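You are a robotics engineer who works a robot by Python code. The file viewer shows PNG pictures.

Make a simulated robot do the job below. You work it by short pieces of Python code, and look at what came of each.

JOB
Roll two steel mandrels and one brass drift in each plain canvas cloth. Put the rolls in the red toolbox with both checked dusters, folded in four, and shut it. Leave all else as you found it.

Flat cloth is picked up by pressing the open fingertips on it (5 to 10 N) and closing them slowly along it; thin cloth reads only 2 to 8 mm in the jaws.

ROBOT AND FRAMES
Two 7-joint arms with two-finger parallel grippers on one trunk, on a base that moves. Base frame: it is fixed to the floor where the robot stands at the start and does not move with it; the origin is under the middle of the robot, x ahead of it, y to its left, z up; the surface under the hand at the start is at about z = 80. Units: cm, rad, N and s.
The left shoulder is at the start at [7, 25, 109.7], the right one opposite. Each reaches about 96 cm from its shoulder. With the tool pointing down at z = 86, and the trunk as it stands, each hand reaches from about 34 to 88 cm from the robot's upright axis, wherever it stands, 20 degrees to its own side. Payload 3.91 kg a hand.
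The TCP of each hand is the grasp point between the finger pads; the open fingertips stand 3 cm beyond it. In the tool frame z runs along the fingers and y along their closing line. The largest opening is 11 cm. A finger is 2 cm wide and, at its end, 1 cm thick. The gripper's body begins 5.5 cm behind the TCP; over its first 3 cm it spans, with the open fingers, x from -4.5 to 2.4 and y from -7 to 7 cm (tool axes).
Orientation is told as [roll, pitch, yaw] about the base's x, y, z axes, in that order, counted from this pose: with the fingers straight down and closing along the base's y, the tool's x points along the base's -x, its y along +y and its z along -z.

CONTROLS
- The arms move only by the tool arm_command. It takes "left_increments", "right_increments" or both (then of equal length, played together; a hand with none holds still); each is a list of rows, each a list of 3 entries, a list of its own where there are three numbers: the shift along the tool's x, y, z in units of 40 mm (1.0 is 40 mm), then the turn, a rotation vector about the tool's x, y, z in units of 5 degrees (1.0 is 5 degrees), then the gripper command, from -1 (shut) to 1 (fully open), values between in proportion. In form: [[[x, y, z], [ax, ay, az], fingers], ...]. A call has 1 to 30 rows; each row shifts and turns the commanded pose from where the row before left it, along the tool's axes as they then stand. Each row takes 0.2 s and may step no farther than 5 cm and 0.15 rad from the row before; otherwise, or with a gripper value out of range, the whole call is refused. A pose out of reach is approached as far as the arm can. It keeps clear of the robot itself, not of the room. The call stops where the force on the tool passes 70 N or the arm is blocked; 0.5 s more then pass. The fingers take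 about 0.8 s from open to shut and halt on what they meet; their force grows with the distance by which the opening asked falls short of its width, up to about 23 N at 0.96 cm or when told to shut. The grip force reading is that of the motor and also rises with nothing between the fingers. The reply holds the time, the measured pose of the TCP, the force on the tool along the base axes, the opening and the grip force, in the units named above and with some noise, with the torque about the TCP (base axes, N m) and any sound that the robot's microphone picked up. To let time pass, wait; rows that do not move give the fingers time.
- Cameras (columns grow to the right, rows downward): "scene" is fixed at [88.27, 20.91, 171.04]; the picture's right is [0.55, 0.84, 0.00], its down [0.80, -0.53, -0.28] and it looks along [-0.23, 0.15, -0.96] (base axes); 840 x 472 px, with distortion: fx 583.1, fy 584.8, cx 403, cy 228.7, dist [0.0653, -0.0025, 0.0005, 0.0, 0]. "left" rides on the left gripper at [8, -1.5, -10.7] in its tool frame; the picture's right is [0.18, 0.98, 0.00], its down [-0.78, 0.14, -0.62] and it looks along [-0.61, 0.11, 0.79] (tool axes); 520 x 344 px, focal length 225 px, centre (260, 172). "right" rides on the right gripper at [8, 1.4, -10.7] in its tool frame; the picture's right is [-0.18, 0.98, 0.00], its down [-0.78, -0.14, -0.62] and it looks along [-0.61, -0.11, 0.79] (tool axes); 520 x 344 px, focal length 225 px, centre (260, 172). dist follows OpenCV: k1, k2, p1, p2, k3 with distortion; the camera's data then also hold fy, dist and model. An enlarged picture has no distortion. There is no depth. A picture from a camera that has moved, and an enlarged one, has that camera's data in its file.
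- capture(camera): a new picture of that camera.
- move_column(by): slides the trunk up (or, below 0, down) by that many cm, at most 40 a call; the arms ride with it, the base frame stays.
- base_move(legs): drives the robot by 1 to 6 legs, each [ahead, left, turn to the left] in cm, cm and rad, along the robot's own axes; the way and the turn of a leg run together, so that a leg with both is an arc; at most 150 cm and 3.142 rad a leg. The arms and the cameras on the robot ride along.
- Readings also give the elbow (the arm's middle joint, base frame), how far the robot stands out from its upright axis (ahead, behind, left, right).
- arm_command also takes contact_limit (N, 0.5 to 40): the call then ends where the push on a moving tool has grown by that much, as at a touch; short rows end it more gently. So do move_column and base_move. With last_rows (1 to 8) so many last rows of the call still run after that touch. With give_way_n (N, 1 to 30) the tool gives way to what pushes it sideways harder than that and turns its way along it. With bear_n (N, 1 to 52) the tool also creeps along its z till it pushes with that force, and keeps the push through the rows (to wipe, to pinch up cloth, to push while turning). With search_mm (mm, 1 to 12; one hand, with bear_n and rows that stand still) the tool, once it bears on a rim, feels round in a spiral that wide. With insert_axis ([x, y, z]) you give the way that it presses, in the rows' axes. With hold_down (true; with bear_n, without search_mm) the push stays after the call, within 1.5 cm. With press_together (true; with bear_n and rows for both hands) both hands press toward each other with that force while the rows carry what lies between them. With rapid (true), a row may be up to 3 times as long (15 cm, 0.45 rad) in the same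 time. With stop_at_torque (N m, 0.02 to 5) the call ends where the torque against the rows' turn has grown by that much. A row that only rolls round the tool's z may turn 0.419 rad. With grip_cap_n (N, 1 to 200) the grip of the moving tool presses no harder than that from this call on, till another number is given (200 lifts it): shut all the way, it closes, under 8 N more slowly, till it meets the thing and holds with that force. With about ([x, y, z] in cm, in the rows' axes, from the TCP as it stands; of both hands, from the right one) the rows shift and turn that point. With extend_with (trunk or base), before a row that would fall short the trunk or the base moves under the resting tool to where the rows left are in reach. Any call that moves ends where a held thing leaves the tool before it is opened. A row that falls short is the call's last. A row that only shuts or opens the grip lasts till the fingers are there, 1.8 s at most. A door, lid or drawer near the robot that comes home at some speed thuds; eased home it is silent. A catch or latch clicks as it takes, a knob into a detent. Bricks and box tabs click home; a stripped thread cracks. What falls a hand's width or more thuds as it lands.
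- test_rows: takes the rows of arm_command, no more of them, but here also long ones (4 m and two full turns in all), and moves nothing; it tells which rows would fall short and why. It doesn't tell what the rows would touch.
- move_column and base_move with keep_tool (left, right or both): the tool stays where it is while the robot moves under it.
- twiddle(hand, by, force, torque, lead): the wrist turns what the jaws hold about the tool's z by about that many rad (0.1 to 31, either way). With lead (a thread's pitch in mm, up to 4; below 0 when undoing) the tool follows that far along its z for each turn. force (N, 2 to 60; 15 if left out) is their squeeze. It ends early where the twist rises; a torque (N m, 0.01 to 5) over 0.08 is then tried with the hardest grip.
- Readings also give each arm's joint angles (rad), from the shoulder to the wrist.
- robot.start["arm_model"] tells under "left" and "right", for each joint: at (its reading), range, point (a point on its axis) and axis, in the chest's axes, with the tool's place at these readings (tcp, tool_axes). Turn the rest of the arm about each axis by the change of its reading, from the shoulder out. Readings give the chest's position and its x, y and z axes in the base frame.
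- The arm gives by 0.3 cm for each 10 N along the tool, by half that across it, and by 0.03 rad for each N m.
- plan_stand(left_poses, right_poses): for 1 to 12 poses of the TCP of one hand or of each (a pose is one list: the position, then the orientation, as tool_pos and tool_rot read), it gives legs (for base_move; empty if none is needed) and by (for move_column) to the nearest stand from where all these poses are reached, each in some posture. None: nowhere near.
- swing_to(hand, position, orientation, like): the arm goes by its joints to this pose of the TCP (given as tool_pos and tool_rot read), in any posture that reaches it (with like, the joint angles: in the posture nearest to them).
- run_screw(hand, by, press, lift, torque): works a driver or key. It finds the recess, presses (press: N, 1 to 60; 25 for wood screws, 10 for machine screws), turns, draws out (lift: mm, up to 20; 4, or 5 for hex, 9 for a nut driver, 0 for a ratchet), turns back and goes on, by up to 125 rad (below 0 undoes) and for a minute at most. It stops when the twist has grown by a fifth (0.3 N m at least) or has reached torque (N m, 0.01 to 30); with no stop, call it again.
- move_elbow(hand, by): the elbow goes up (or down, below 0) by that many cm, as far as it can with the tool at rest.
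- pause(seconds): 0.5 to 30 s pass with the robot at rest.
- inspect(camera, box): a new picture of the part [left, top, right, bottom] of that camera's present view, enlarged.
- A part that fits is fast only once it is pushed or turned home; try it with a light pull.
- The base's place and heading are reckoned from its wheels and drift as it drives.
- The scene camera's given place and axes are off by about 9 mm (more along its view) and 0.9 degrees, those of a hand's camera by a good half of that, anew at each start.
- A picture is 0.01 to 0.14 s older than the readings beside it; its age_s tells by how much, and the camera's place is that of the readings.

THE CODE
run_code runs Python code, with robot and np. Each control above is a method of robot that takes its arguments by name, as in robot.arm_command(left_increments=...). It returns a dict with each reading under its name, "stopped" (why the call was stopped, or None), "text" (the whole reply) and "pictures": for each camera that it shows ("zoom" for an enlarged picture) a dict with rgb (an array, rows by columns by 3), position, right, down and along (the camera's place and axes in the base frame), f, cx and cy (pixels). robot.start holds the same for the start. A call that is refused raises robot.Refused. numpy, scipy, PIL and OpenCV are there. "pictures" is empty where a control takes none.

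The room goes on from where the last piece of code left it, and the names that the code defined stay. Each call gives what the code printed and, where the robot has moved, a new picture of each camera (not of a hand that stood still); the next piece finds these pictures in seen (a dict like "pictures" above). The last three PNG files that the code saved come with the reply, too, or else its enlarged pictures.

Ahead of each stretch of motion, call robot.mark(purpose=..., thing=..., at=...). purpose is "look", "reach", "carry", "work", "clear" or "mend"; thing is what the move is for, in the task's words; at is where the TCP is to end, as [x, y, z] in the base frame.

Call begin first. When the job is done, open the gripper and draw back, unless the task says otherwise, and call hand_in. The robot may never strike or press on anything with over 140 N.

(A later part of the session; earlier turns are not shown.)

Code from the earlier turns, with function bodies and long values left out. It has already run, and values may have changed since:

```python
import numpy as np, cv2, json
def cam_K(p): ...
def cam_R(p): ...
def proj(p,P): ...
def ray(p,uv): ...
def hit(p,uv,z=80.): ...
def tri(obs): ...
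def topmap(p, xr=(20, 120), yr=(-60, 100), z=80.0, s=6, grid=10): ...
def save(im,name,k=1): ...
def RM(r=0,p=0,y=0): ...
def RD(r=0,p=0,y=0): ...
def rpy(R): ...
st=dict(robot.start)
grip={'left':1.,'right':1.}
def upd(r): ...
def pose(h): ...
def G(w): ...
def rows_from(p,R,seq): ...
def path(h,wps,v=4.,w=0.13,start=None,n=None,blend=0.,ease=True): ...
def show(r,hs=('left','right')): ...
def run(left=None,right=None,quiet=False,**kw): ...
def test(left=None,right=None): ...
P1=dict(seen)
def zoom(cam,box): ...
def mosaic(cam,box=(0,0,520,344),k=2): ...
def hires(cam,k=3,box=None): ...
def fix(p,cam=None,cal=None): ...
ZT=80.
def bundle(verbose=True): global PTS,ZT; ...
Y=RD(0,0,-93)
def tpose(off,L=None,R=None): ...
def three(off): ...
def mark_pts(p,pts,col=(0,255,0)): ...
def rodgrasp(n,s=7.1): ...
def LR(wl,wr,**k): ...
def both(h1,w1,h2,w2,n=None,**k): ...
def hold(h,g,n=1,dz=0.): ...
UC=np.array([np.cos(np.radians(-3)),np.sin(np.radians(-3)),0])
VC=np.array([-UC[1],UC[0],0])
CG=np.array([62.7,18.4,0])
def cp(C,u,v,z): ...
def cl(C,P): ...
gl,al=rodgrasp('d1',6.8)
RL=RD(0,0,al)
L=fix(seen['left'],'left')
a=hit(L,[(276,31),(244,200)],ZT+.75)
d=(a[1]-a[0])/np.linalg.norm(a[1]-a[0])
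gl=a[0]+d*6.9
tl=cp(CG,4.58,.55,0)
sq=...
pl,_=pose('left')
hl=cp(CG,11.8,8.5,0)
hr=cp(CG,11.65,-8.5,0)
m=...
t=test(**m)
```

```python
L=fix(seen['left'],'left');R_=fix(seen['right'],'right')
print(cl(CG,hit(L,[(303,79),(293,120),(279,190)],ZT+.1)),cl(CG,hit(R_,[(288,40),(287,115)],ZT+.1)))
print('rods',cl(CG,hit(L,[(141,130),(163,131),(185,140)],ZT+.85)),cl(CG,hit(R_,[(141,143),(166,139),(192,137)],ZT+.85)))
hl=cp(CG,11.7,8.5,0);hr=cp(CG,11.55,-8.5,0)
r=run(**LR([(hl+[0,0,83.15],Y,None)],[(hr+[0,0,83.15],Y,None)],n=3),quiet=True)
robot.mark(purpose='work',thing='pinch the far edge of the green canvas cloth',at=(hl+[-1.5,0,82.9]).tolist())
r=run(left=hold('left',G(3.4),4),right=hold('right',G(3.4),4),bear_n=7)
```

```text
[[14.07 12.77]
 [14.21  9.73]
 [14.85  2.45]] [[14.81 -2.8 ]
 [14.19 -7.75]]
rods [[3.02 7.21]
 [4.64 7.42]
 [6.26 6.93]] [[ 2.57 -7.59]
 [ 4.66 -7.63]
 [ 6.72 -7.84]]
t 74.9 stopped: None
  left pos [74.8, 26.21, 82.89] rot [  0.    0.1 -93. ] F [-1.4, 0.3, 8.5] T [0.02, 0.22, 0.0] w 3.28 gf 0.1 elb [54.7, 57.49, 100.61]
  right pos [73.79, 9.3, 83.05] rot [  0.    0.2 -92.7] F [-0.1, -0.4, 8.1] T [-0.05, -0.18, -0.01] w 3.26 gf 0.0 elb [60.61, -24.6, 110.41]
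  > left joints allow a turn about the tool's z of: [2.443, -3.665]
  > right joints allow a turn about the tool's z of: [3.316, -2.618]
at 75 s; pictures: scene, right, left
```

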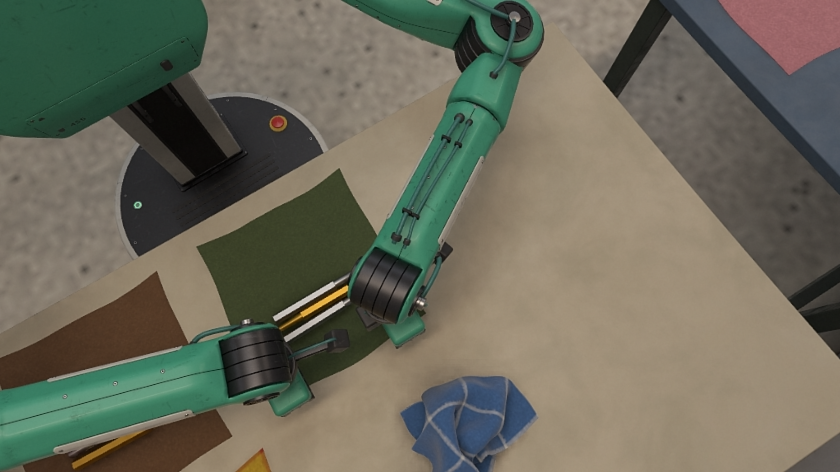

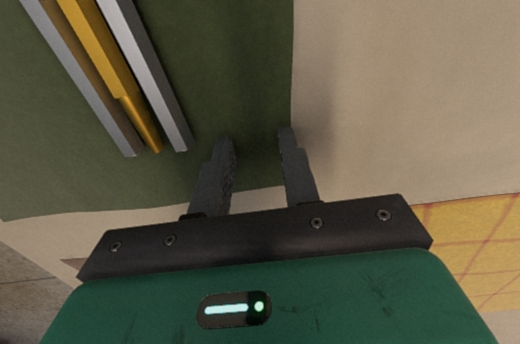

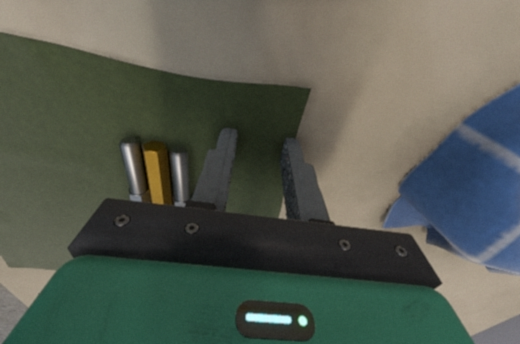

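```python
def pinch_seq(h,shift,w0=None,step=.45,extra=2):
    p,R=pose(h);w0=w0 or st[h+'_gripper_width']
    n=int(np.ceil(w0/step));out=[]
    for i in range(1,n+1):
        out.append((p+np.array(shift)*i/n,R,G(w0*(1-i/n))))
    return out+[out[-1]]*extra
r=run(left=pinch_seq('left',-1.4*UC,3.3,.48),right=pinch_seq('right',-1.4*UC,3.3,.48),bear_n=7)
save(np.hstack([zoom('left',[150,60,370,205])['rgb'],zoom('right',[150,60,370,205])['rgb']]),'a.png')
```

```text
t 76.9 stopped: None
  left pos [73.42, 26.26, 82.9] rot [  0.2  -0.4 -93.2] F [1.5, -1.7, 6.6] T [-0.03, 0.0, -0.01] w 0.2 gf 22.3 elb [54.22, 58.21, 100.41]
  right pos [72.44, 9.43, 83.08] rot [  0.3   0.3 -92.9] F [1.4, 0.9, 7.6] T [0.02, -0.16, 0.0] w 0.16 gf 22.4 elb [60.5, -25.0, 110.5]
  > left joints allow a turn about the tool's z of: [2.443, -3.665]
  > right joints allow a turn about the tool's z of: [3.142, -2.618]
at 77 s; pictures: scene, right, left, a.png
```

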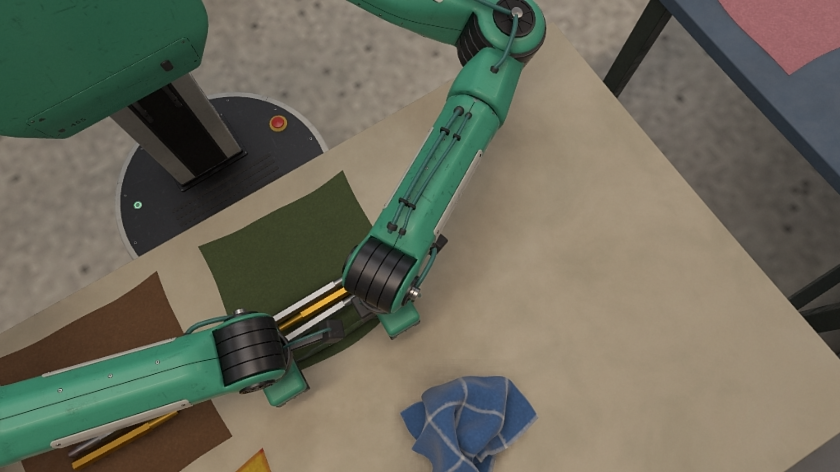

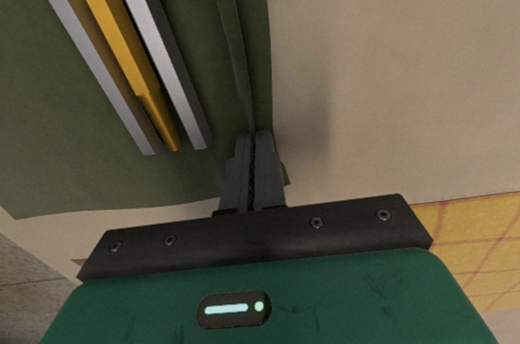

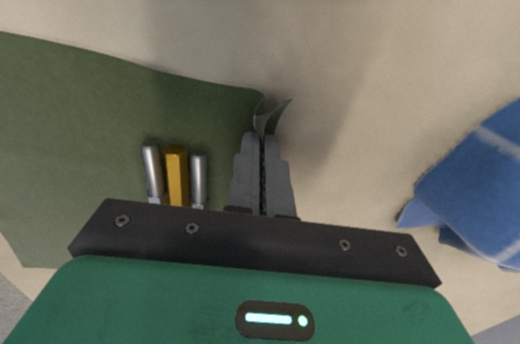

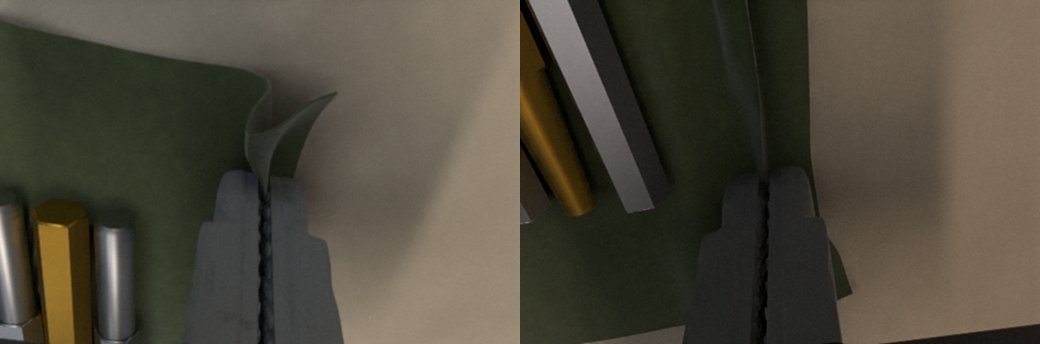

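```python
ZC=80.0  # told height of the cloth's top
def tipseq(h,C,v,pts,yaw=-93,v_=2.0,w=.12,n=None,blend=.6,start=None):
    """pts: (u,height of tips,tilt deg,opening) in the cloth's frame; the finger tips follow the path"""
    p,R=pose(h) if start is None else start[:2]
    g=grip[h] if start is None else start[2]
    wps=[(cp(C,u,v,ZC+z),RD(t,0,yaw),None if o is None else G(o)) for u,z,t,o in pts]
    sq=path(h,wps,v=v_,w=w,n=n,blend=blend,start=(p+3*R[:,2],R,g))
    return [(q-3*Q[:,2],Q,gg) for q,Q,gg in sq]
def tips2(C,pts,vs=(8.5,-8.5),**k):
    a=tipseq('left',C,vs[0],pts,**k);b=tipseq('right',C,vs[1],pts,**k)
    k['n']=max(len(a),len(b))
    return dict(left=tipseq('left',C,vs[0],pts,**k),right=tipseq('right',C,vs[1],pts,**k))
m=tips2(CG,[(10.0,1.3,5,None),(9.0,2.5,15,None),(7.2,3.2,28,None),(5.4,3.1,42,None),(4.0,2.8,52,None)],v_=1.0)
t=test(**m)
if 'every row' in t['text']:
    robot.mark(purpose='work',thing='fold the green cloth edge over the rods',at=m['left'][-1][0].tolist())
    r=run(**m)
    save(np.hstack([zoom('left',[110,30,410,228])['rgb'],zoom('right',[110,0,410,198])['rgb']]),'a.png')
```

```text
TEST 10 rows: every row is in reach
t 79.4 stopped: None
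  left pos [64.73, 26.78, 84.25] rot [ 51.9   0.4 -92.9] F [0.4, -0.8, -0.6] T [-0.02, -0.02, -0.03] w 0.2 gf 22.6 elb [47.6, 64.4, 97.19]
  right pos [63.89, 9.79, 84.37] rot [ 51.6   0.  -92.9] F [0.9, 0.1, -0.9] T [0.02, 0.01, 0.07] w 0.18 gf 22.2 elb [61.41, -20.01, 113.08]
  > left joints allow a turn about the tool's z of: [3.665, -4.538]
  > right joints allow a turn about the tool's z of: [2.793, -2.443]
at 80 s; pictures: scene, right, left, a.png
```

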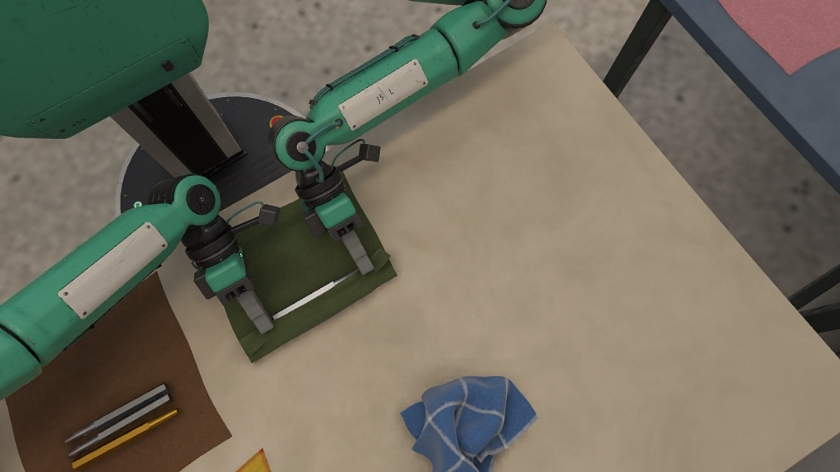

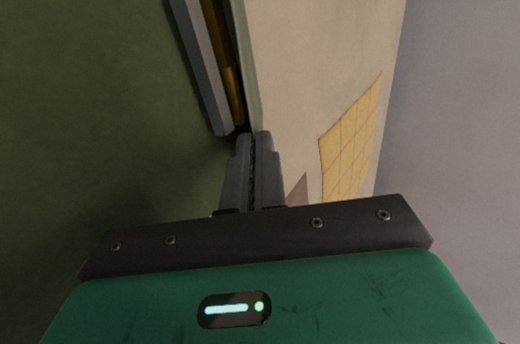

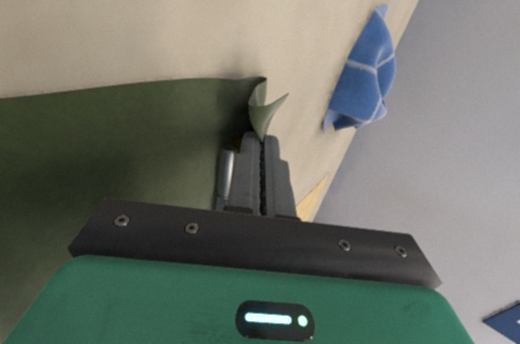

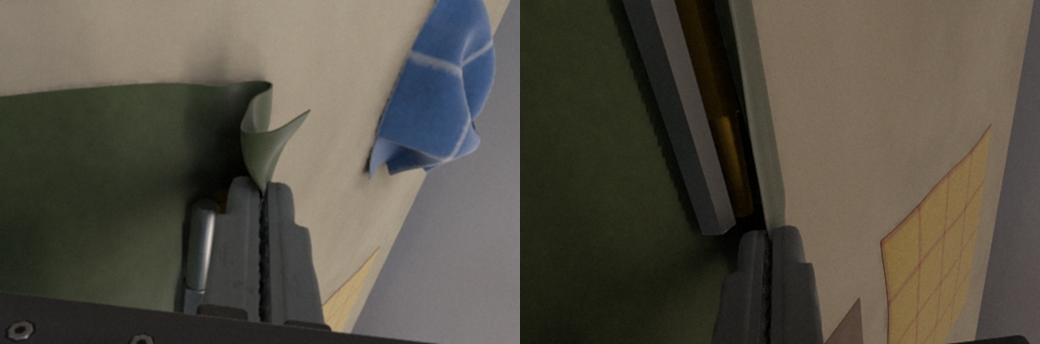

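```python
def clmap(p,C,ur=(-20,24),vr=(-18,18),z=None,s=22,grid=2):
    z=ZT+.1 if z is None else z
    H=int((ur[1]-ur[0])*s);W=int((vr[1]-vr[0])*s)
    us=ur[1]-(np.arange(H)+.5)/s; vs=vr[1]-(np.arange(W)+.5)/s
    U,V=np.meshgrid(us,vs,indexing='ij')
    P=C+U.reshape(-1,1)*UC+V.reshape(-1,1)*VC+[0,0,z]
    uv=proj(p,P).astype(np.float32)
    im=np.ascontiguousarray(cv2.remap(p['rgb'],uv[:,0].reshape(H,W),uv[:,1].reshape(H,W),cv2.INTER_CUBIC))
    im=(255*(im/255.)**.7).astype(np.uint8)
    ov=im.copy()
    for x in np.arange(np.ceil(ur[0]/grid)*grid,ur[1]+.01,grid): r=int((ur[1]-x)*s); cv2.line(ov,(0,r),(W,r),(255,255,255),1)
    for y in np.arange(np.ceil(vr[0]/grid)*grid,vr[1]+.01,grid): c=int((vr[1]-y)*s); cv2.line(ov,(c,0),(c,H),(255,255,255),1)
    im=cv2.addWeighted(ov,.13,im,.87,0)
    for x in np.arange(np.ceil(ur[0]/grid)*grid,ur[1]+.01,grid): r=int((ur[1]-x)*s); cv2.putText(im,'%g'%x,(2,r+4),0,.4,(0,0,255),1)
    for y in np.arange(np.ceil(vr[0]/grid)*grid,vr[1]+.01,grid): c=int((vr[1]-y)*s); cv2.putText(im,'%g'%y,(c-6,12),0,.4,(255,0,0),1)
    return im
def sview(C,ur=(-16,16),vr=(-16,16),z=None,s=24):
    c=np.array([cp(C,u,v,ZT) for u in ur for v in vr]);uv=proj(fix(P1['scene'],'scene'),c)
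    l,t=np.maximum(uv.min(0),0);r_,b=np.minimum(uv.max(0),[840,472])
    p=fix(zoom('scene',[l,t,r_,b]),'scene')
    return clmap(p,C,ur,vr,z,s),p
im,_=sview(CG,(-6,12),z=ZT+1.4);save(im,'a.png')
```

```text
at 80 s; pictures: a.png
```

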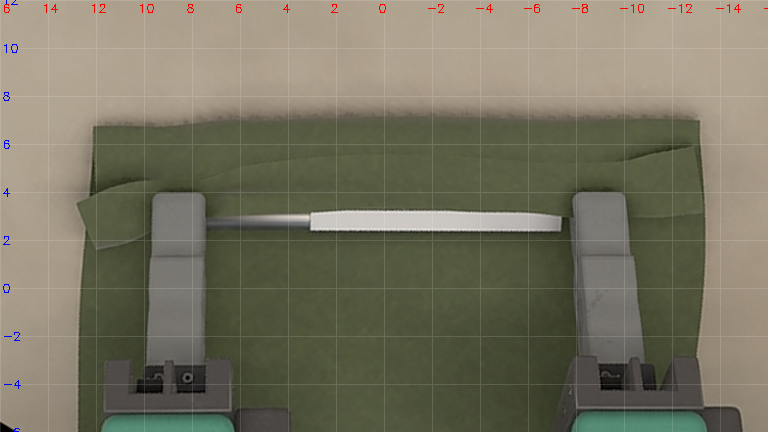

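```python
m=tips2(CG,[(1.4,2.3,55,None)],v_=.9)
r=run(**m,quiet=True)
robot.mark(purpose='clear',thing='edge of the green canvas cloth',at=cp(CG,-7,8.5,88).tolist())
m=tips2(CG,[(1.3,2.5,55,1.5)],n=2)
m2={h:tipseq(h,CG,v,[(-1.5,3.2,52,1.8),(-4.5,4.5,35,2.4)],v_=1.2,n=7,start=m[h][-1]) for h,v in (('left',8.5),('right',-8.5))}
m={h:m[h]+m2[h] for h in m}
t=test(**m)
if 'every row' in t['text']:
    r=run(**m)
    im,_=sview(CG,(-8,16),z=ZT+1.2);save(im,'a.png')
```

```text
TEST 9 rows: left hand would fall short: row 5, 6, 7, 8 (row 5: joint 4 at its end (1 is at the shoulder); short by 0.8 cm and 0.017 rad; the last pose is in reach with the trunk moved by 5.0 cm; with extend_with the robot looks for a place from which the rows are in reach)
at 81 s; pictures: scene, right, left
```

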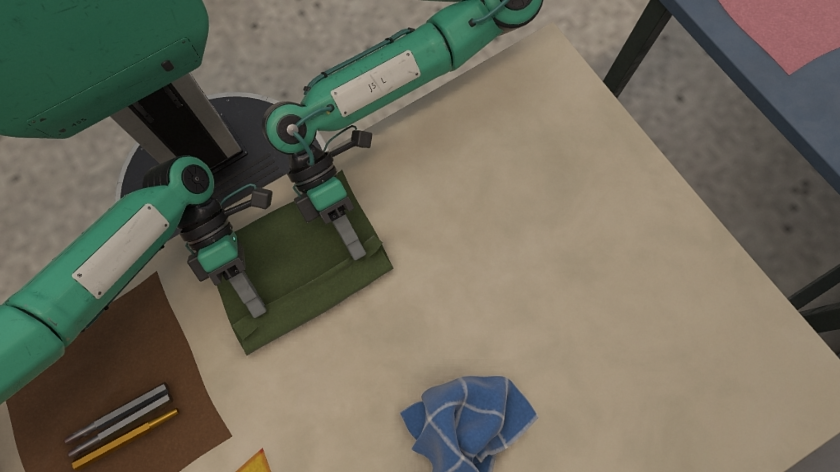

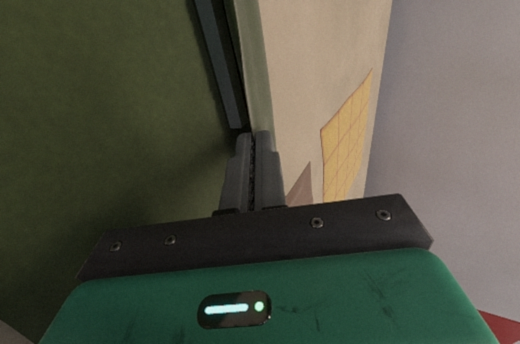

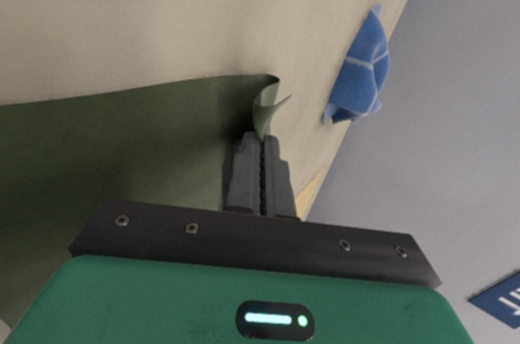

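```python
m=tips2(CG,[(1.3,2.5,54,1.5)],n=2)
m2={h:tipseq(h,CG,v,[(-0.5,2.8,44,1.7),(-2.5,3.2,30,1.9),(-5,3.6,14,2.2)],v_=1.3,n=8,start=m[h][-1]) for h,v in (('left',8.5),('right',-8.5))}
m={h:m[h]+m2[h] for h in m}
t=test(**m)
if 'every row' in t['text']:
    r=run(**m)
    im,_=sview(CG,(-8,16),z=ZT+1.2);save(im,'a.png')
```

```text
TEST 10 rows: every row is in reach
t 83.4 stopped: None
  left pos [57.35, 27.06, 86.49] rot [ 14.3   0.1 -92.8] F [0.2, 0.0, -0.2] T [0.0, 0.03, 0.0] w 2.09 gf 0.0 elb [49.39, 63.79, 100.2]
  right pos [56.52, 10.15, 86.54] rot [ 13.8   0.1 -93.1] F [-0.1, -0.2, -0.2] T [0.02, -0.03, -0.01] w 2.18 gf 0.1 elb [60.42, -24.99, 112.4]
  > left joints allow a turn about the tool's z of: [2.967, -3.316]
  > right joints allow a turn about the tool's z of: [2.793, -3.491]
at 83 s; pictures: scene, right, left, a.png
```

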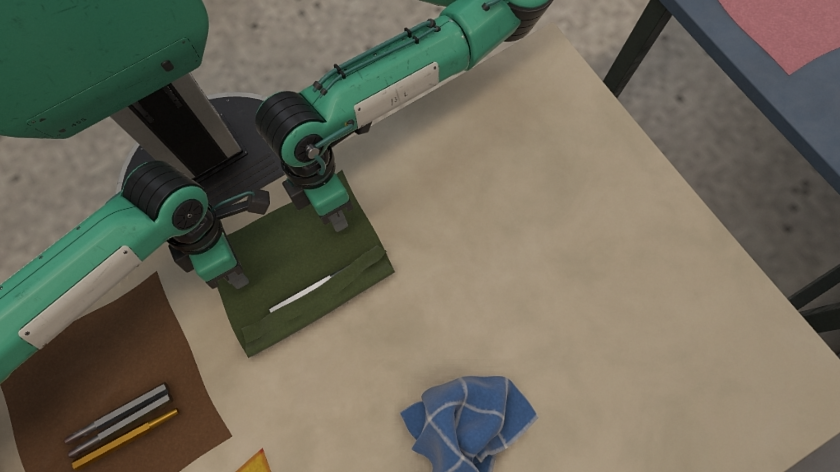

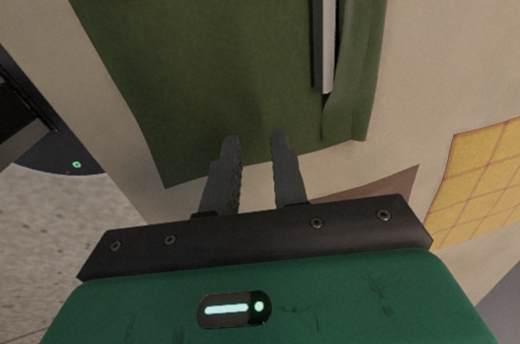

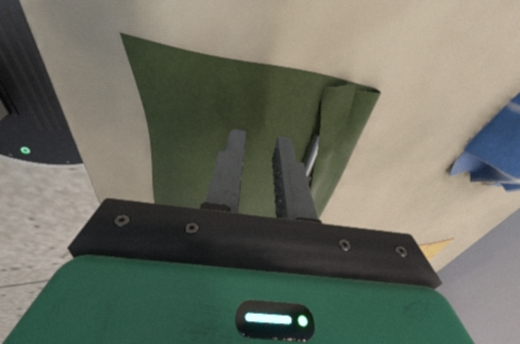

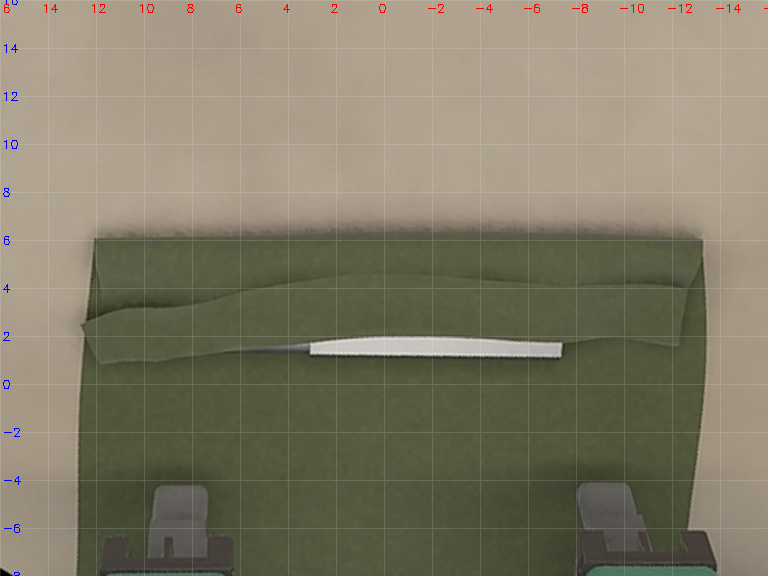

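```python
def gam(im,g=.6): return (255*(im/255.)**g).astype(np.uint8)
a=zoom('left',[280,70,400,150]);b=zoom('right',[280,70,400,150]);c=zoom('left',[270,110,390,210]);d=zoom('right',[270,0,420,100])
save(gam(np.vstack([np.hstack([a['rgb'],b['rgb']]),np.hstack([c['rgb'],d['rgb']])])),'a.png')
save(gam(zoom('scene',[230,230,410,370])['rgb']),'b.png')
```

```text
at 83 s; pictures: a.png, b.png
```

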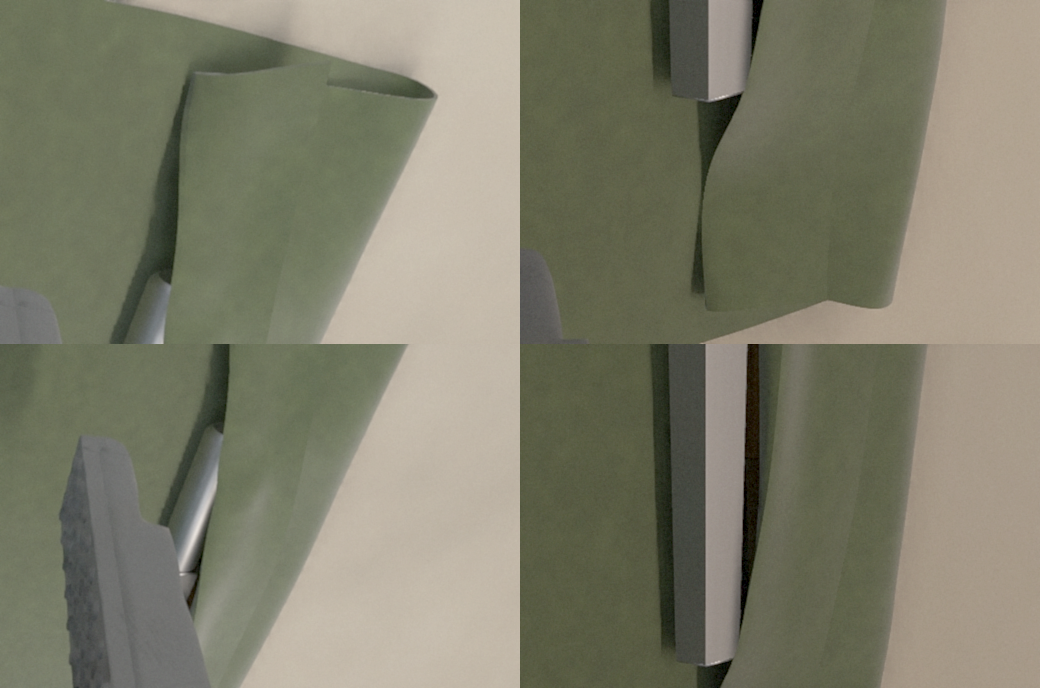

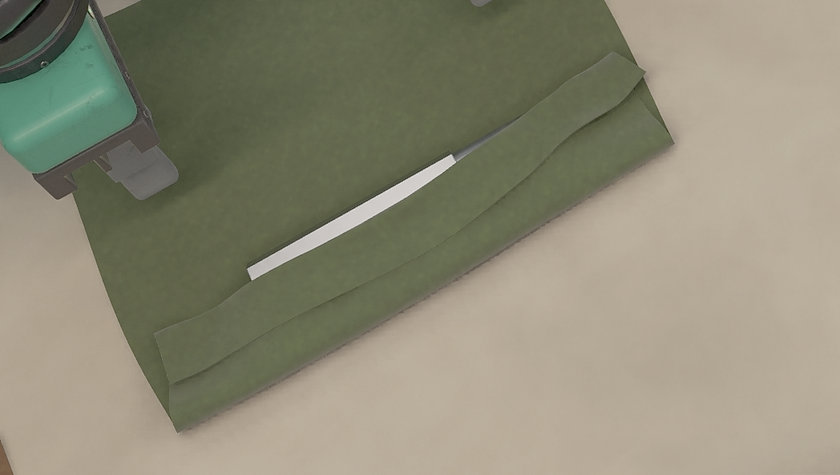

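```python
def tpath(h,wps,start=None,**k):
    """like path, but the waypoints give the middle of the finger tips"""
    p,R=pose(h) if start is None else start[:2]
    g=grip[h] if start is None else start[2]
    sq=path(h,wps,start=(p+3*R[:,2],R,g),**k)
    return [(q-3*Q[:,2],Q,gg) for q,Q,gg in sq]
def TLR(wl,wr,n=None,start=None,**k):
    s0=start or {}
    n=n or max(len(tpath('left',wl,s0.get('left'),**k)),len(tpath('right',wr,s0.get('right'),**k)))
    return dict(left=tpath('left',wl,s0.get('left'),n=n,**k),right=tpath('right',wr,s0.get('right'),n=n,**k))
def tip(h):
    p,R=pose(h);return p+3*R[:,2]
YL=RD(0,-19,-93);YR=RD(0,19,-93)
m=TLR([(cp(CG,1,5.5,84.2),YL,-1),(cp(CG,5.6,4.3,83.4),YL,None),(cp(CG,5.7,4.3,82.0),YL,None)],[(cp(CG,1,-5.5,84.3),YR,-1),(cp(CG,5.6,-4.3,83.5),YR,None),(cp(CG,5.7,-4.3,82.1),YR,None)],v=2,blend=.6)
t=test(**m)
if 'every row' in t['text']:
    robot.mark(purpose='reach',thing='doubled-back edge of the green canvas cloth',at=m['left'][-1][0].tolist())
    r=run(**m)
    r=run(left=hold('left',-1,2),right=hold('right',-1,2),bear_n=2.5)
    print(tip('left'),tip('right'))
```

```text
TEST 8 rows: every row is in reach
t 85.4 stopped: None
  left pos [68.72, 23.34, 84.78] rot [  0.1 -19.  -93.2] F [-0.1, 0.2, -0.1] T [-0.03, -0.03, 0.01] w 0.0 gf 18.2 elb [50.81, 61.51, 97.78]
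  right pos [68.1, 12.78, 84.92] rot [  0.   19.1 -92.7] F [-0.4, -0.2, 0.0] T [0.03, -0.08, -0.02] w 0.0 gf 18.1 elb [58.9, -29.41, 106.69]
  > left joints allow a turn about the tool's z of: [2.443, -3.491]
  > right joints allow a turn about the tool's z of: [3.142, -2.793]
t 86.2 stopped: None
  left pos [68.74, 23.29, 84.63] rot [  0.2 -18.9 -93.2] F [0.1, 0.1, -0.1] T [-0.02, 0.0, -0.01] w 0.0 gf 17.9 elb [50.81, 61.51, 97.78]
  right pos [68.14, 12.83, 84.72] rot [  0.1  19.1 -92.7] F [-0.2, -0.2, 0.5] T [0.02, -0.05, -0.01] w 0.0 gf 18.3 elb [58.89, -29.3, 106.59]
  > left joints allow a turn about the tool's z of: [2.443, -3.491]
  > right joints allow a turn about the tool's z of: [3.142, -2.793]
[68.69437756 22.31890472 81.79188574] [68.19239956 13.81209323 81.88578985]
at 86 s; pictures: scene, right, left
```

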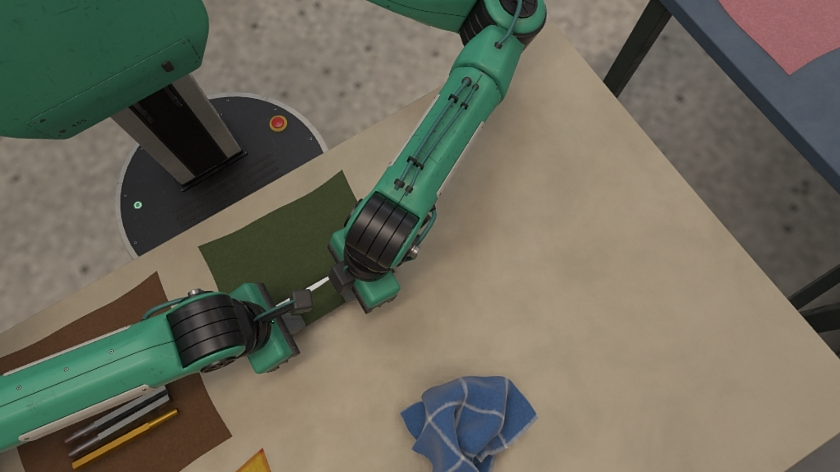

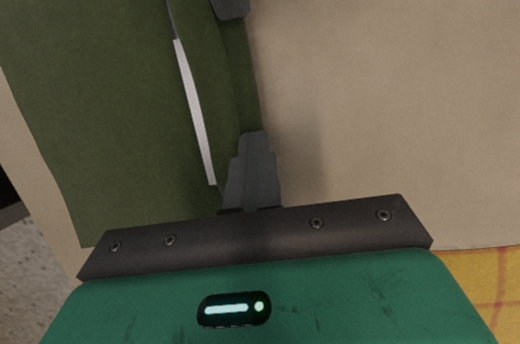

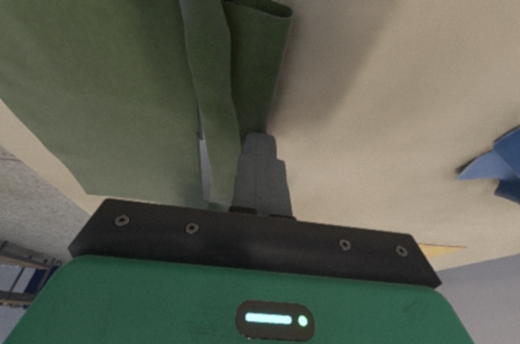

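```python
m=TLR([(cp(CG,5.3,4.2,81.75),YL,-1),(cp(CG,-1.8,4.2,81.72),YL,-1)],[(cp(CG,5.3,-4.2,81.97),YR,-1),(cp(CG,-1.8,-4.2,81.93),YR,-1)],v=.8)
t=test(**m)
robot.mark(purpose='work',thing='smooth the green cloth edge over the last rod',at=m['left'][-1][0].tolist())
r=run(**m)
im,_=sview(CG,(-8,16),z=ZT+1.2);save(im,'a.png')
```

```text
TEST 11 rows: every row is in reach
t 89.0 stopped: None
  left pos [61.08, 23.68, 84.61] rot [  0.2 -18.9 -93.2] F [0.2, 0.2, -0.1] T [-0.01, 0.03, -0.01] w 0.0 gf 18.0 elb [48.0, 64.11, 97.39]
  right pos [60.64, 13.38, 84.8] rot [ -0.1  19.  -93.3] F [-0.5, -0.3, 0.2] T [0.04, -0.1, -0.01] w 0.0 gf 18.4 elb [58.7, -29.71, 106.4]
  > left joints allow a turn about the tool's z of: [2.618, -3.316]
  > right joints allow a turn about the tool's z of: [2.967, -2.967]
at 89 s; pictures: scene, right, left, a.png
```

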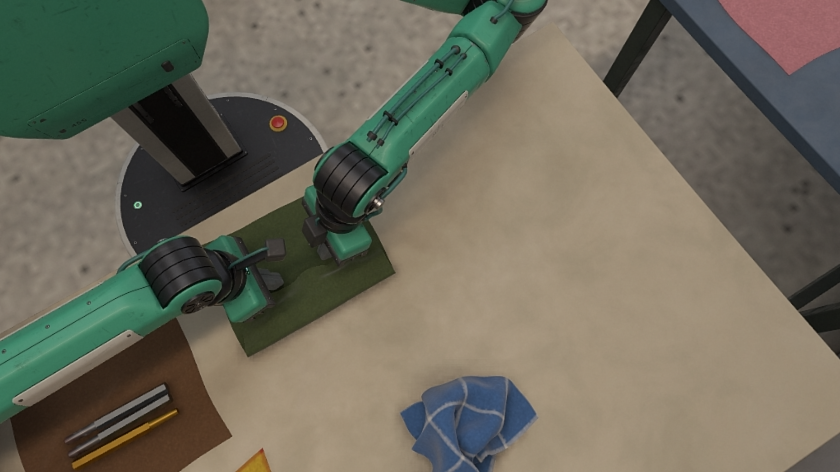

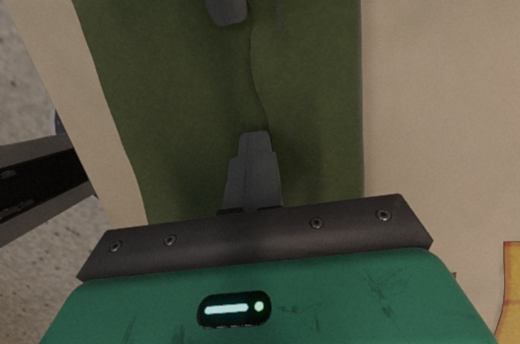

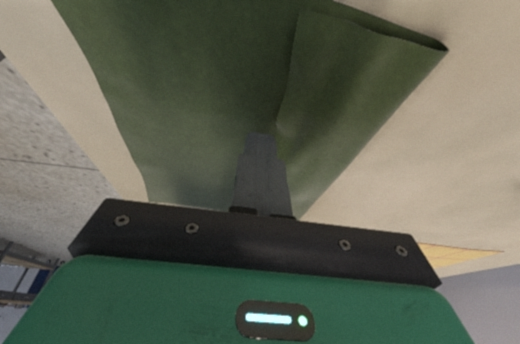

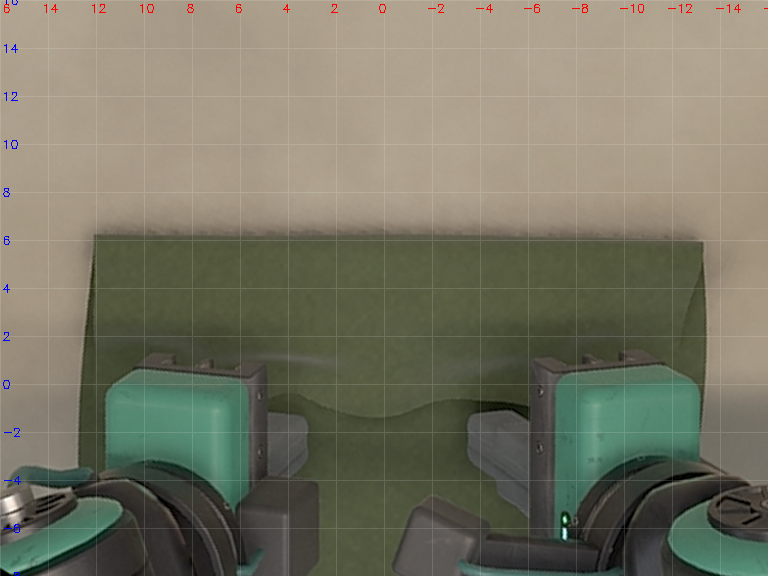

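```python
m=TLR([(cp(CG,-6,6,83.3),RD(0,-11,-93),G(2.2)),(cp(CG,-12.2,8.5,82.6),Y,None),(cp(CG,-12.6,8.5,81.6),Y,None)],[(cp(CG,-6,-6,83.4),RD(0,11,-93),G(2.2)),(cp(CG,-12.2,-8.5,82.7),Y,None),(cp(CG,-12.6,-8.5,81.7),Y,None)],v=2.2,blend=.6)
t=test(**m)
if 'every row' in t['text']:
    robot.mark(purpose='reach',thing='near edge of the green canvas cloth',at=cp(CG,-12.6,8.5,83).tolist())
    r=run(**m)
    save(np.hstack([clmap(fix(zoom(h,[130,20,390,192]),h),CG,(-18,-6),(v-7,v+7),s=34,grid=1) for h,v in (('left',8.5),('right',-8.5))]),'a.png')
```

```text
TEST 7 rows: every row is in reach
t 90.8 stopped: None
  left pos [50.53, 27.46, 84.65] rot [ -0.4  -0.2 -92.6] F [0.3, 0.0, -0.4] T [-0.01, 0.03, 0.0] w 2.21 gf 0.1 elb [48.6, 64.2, 98.91]
  right pos [49.67, 10.57, 84.78] rot [  0.2  -0.2 -92.9] F [-0.2, 0.1, 0.0] T [0.0, -0.05, 0.0] w 2.2 gf 0.1 elb [60.8, -24.1, 109.91]
  > left joints allow a turn about the tool's z of: [2.967, -3.142]
  > right joints allow a turn about the tool's z of: [2.618, -3.316]
at 91 s; pictures: scene, right, left, a.png
```

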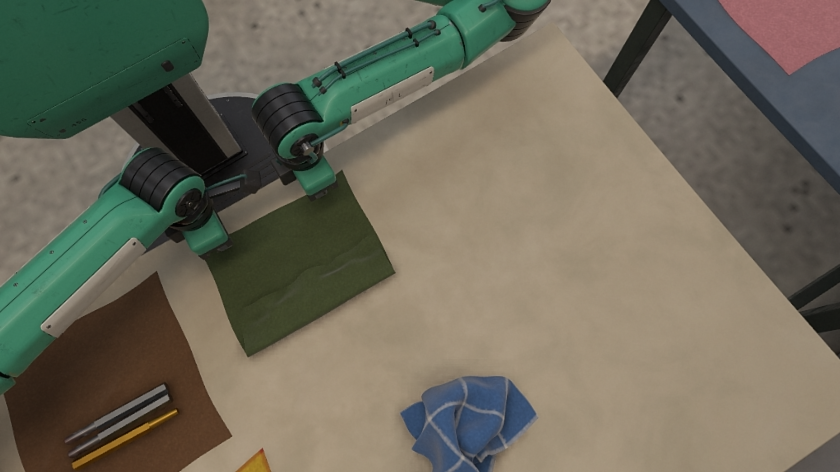

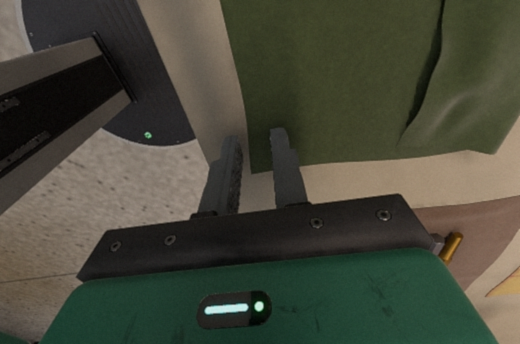

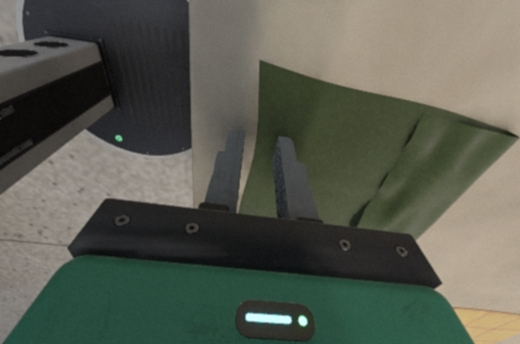

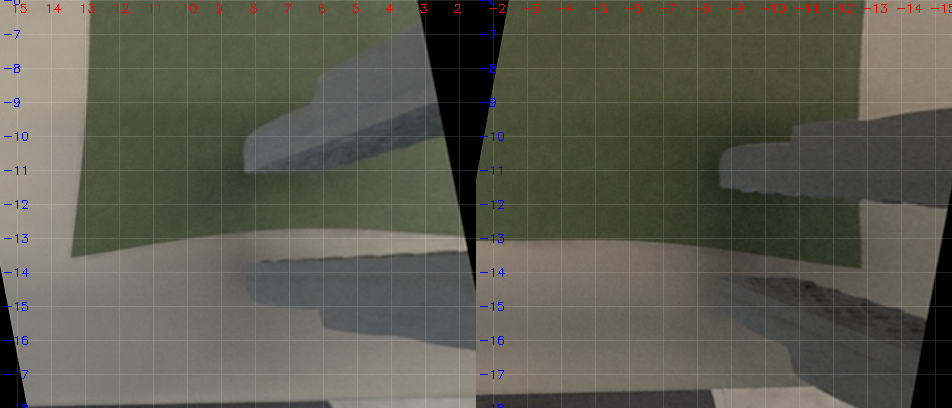

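```python
def pinch2(tl,tr,Rl,Rr,sl,sr,w0,zl=82.95,zr=83.1,bear=7):
    tl=np.r_[tl[:2],zl];tr=np.r_[tr[:2],zr]
    run(**LR([(tl+[0,0,.7],Rl,G(w0)),(tl,Rl,None)],[(tr+[0,0,.7],Rr,G(w0)),(tr,Rr,None)],n=3,ease=False),quiet=True)
    l=hold('left',G(w0),3)+pinch_seq('left',sl,w0,.45);r_=hold('right',G(w0),3)+pinch_seq('right',sr,w0,.45)
    return run(left=l,right=r_,bear_n=bear)
robot.mark(purpose='work',thing='pinch the near edge of the green canvas cloth',at=cp(CG,-10.5,8.5,82.9).tolist())
r=pinch2(cp(CG,-11.5,8.5,0),cp(CG,-11.9,-8.5,0),Y,Y,.9*UC,.9*UC,2.2)
save(gam(np.hstack([zoom('left',[170,40,350,160])['rgb'],zoom('right',[170,60,350,180])['rgb']])),'a.png')
```

```text
t 94.0 stopped: None
  left pos [52.54, 27.44, 82.99] rot [  0.1  -0.3 -93.2] F [-1.7, -1.3, 8.4] T [0.05, 0.04, 0.01] w 0.0 gf 18.0 elb [48.4, 64.11, 98.32]
  right pos [51.25, 10.53, 83.11] rot [ -0.3   0.1 -92.8] F [-0.8, 0.9, 3.9] T [0.07, -0.03, 0.0] w 0.18 gf 22.6 elb [60.61, -24.8, 108.81]
  > left joints allow a turn about the tool's z of: [2.967, -3.142]
  > right joints allow a turn about the tool's z of: [2.618, -3.316]
at 94 s; pictures: scene, right, left, a.png
```

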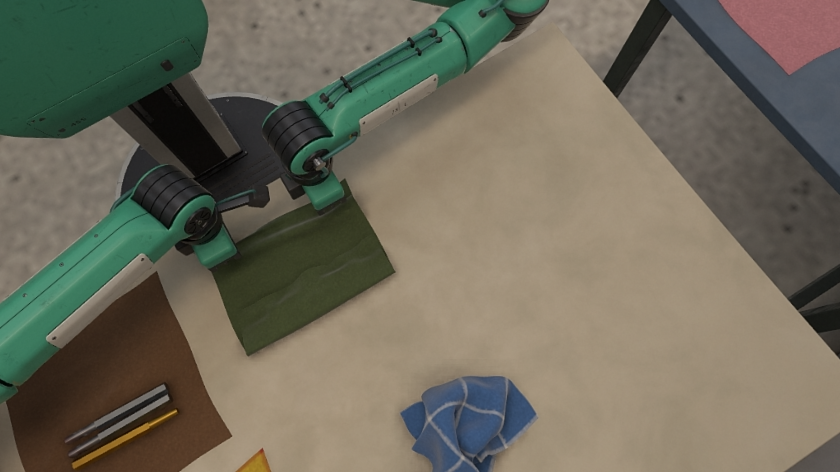

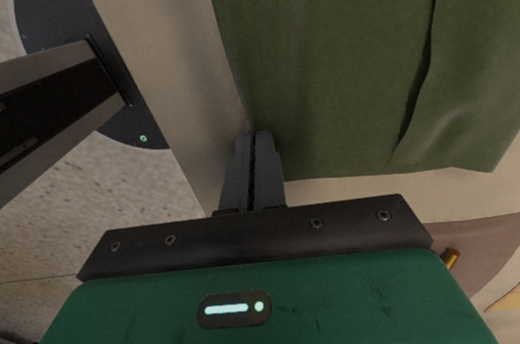

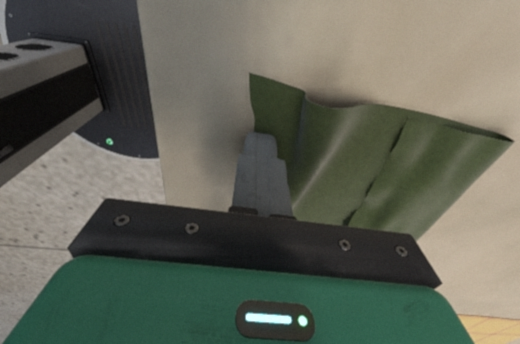

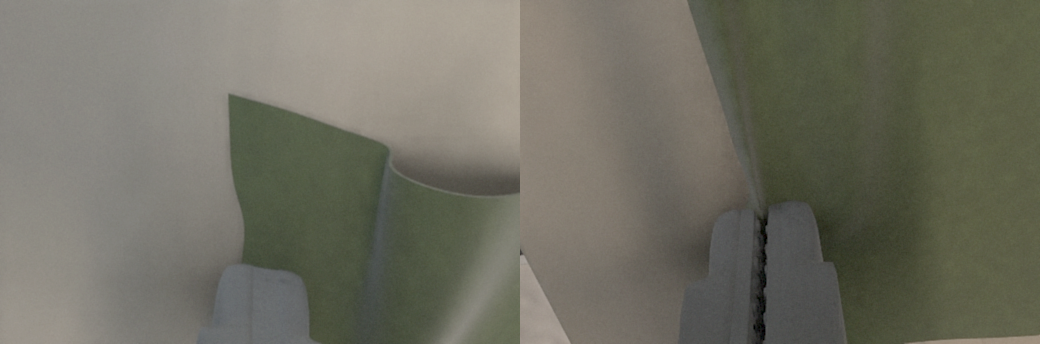

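```python
im,_=sview(CG,(-16,8),s=24)
b=clmap(fix(zoom('left',[170,30,430,202]),'left'),CG,(-16,0),(2,16),s=36,grid=1)
save(np.hstack([im,b]),'a.png')
```

```text
at 94 s; pictures: a.png
```

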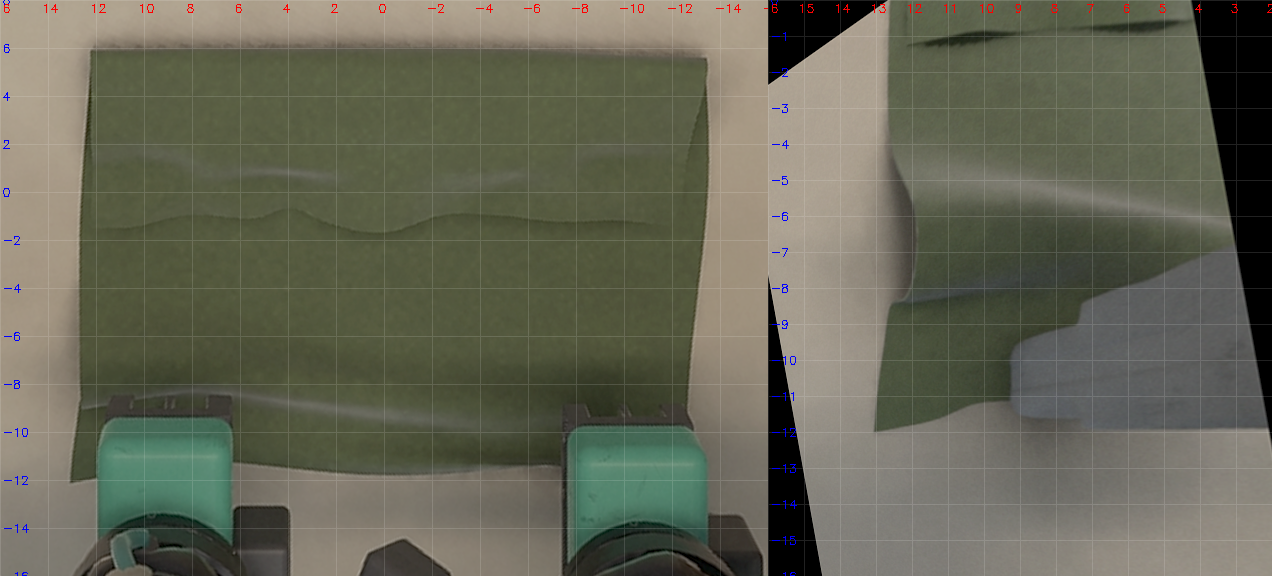

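```python
robot.mark(purpose='mend',thing='near edge of the green canvas cloth, missed by the left hand',at=cp(CG,-8.9,8.5,82.9).tolist())
t_=cp(CG,-8.9,8.5,0)
sq=[(cp(CG,-10.6,8.5,83.9),Y,-1),(cp(CG,-10,8.5,84.4),Y,G(1.6)),(t_+[0,0,84.3],Y,G(3.2)),(t_+[0,0,83.6],Y,G(3.2)),(t_+[0,0,83.0],Y,G(3.2))]
r=run(left=sq,quiet=True)
r=run(left=hold('left',G(3.2),3)+pinch_seq('left',0*UC,3.2,.46),bear_n=8)
save(gam(zoom('left',[170,40,350,160])['rgb']),'a.png')
```

```text
t 103.8 stopped: None
  left pos [54.34, 27.33, 82.98] rot [ -0.2   0.5 -92.9] F [-0.4, 1.0, 7.7] T [0.01, 0.07, 0.0] w 0.49 gf 3.8 elb [49.0, 63.6, 98.39]
  > left joints allow a turn about the tool's z of: [2.793, -3.142]
at 104 s; pictures: scene, left, a.png
```

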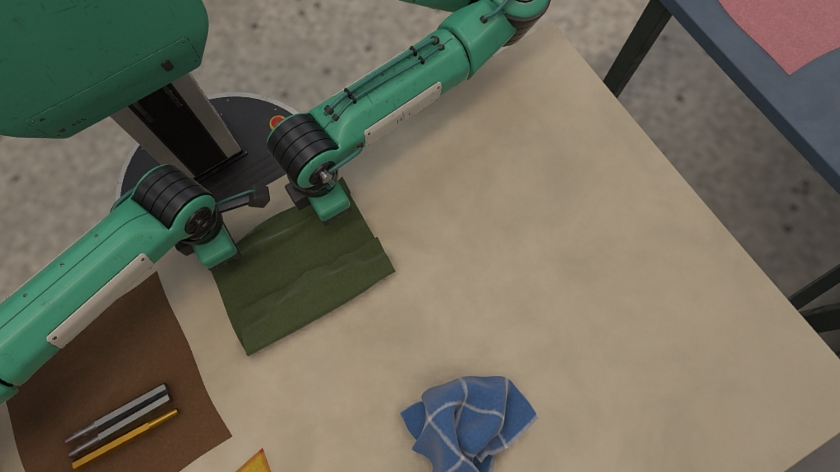

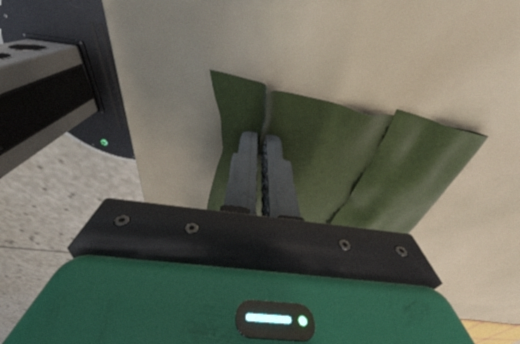

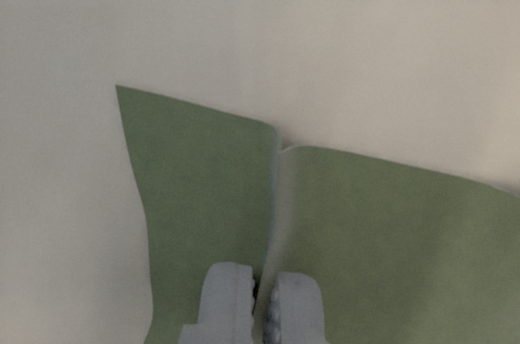

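```python
print(r['text'])
r=run(left=hold('left',-1,2))
print(st['right_gripper_width'],st['right_finger_force'],st['right_wrist_force'])
im,_=sview(CG,(-16,8),s=24)
b=clmap(fix(zoom('left',[170,30,430,202]),'left'),CG,(-16,0),(2,16),s=36,grid=1)
save(np.hstack([im,b]),'a.png')
```

```text
time: 103.8
left_tool_pos: [54.34, 27.33, 82.98]
left_tool_rot: [-0.004, 0.008, -1.621]
left_wrist_force: [-0.4, 1.0, 7.7]
left_mean force: [-0.33, 0.66, 7.7]
left_wrist_torque: [0.01, 0.07, 0.0]
left_gripper_width: 0.49
left_finger_force: 3.8
left_joint angles: [1.168, 0.81, -1.377, 2.334, 1.3, -1.695, -0.138]
left_elbow: [49.0, 63.6, 98.39]
right_tool_pos: [51.29, 10.53, 83.11]
right_tool_rot: [-0.003, 0.0, -1.62]
right_wrist_force: [-0.2, 0.2, 4.5]
right_mean force: [-0.11, 0.21, 4.58]
right_wrist_torque: [0.04, -0.06, 0.0]
right_gripper_width: 0.18
right_finger_force: 23.2
right_joint angles: [1.566, 0.319, -1.785, 2.199, -1.703, 1.398, 0.368]
right_elbow: [60.61, -24.71, 108.79]
left joints allow a turn about the tool's z of: [2.793, -3.142]
trunk travel left (down, up): [-53.0, 41.0]
robot x, y, heading: [15.23, 11.13, -0.003]
stands out: [53.0, 29.0, 60.0, 43.0]
chest position: [15.36, 11.13, 109.44]
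chest axes: [[1.0, -0.0016, -0.0028], [0.0016, 1.0, -0.0007], [0.0028, 0.0007, 1.0]]
t 104.3 stopped: None
  left pos [54.34, 27.33, 82.98] rot [ -0.2   0.5 -92.9] F [-0.2, 0.9, 7.5] T [0.02, 0.1, 0.0] w 0.49 gf 3.9 elb [49.0, 63.6, 98.39]
  > left joints allow a turn about the tool's z of: [2.793, -3.142]
0.18 23.0 [-0.1, 0.2, 4.6]
at 104 s; pictures: scene, a.png
```

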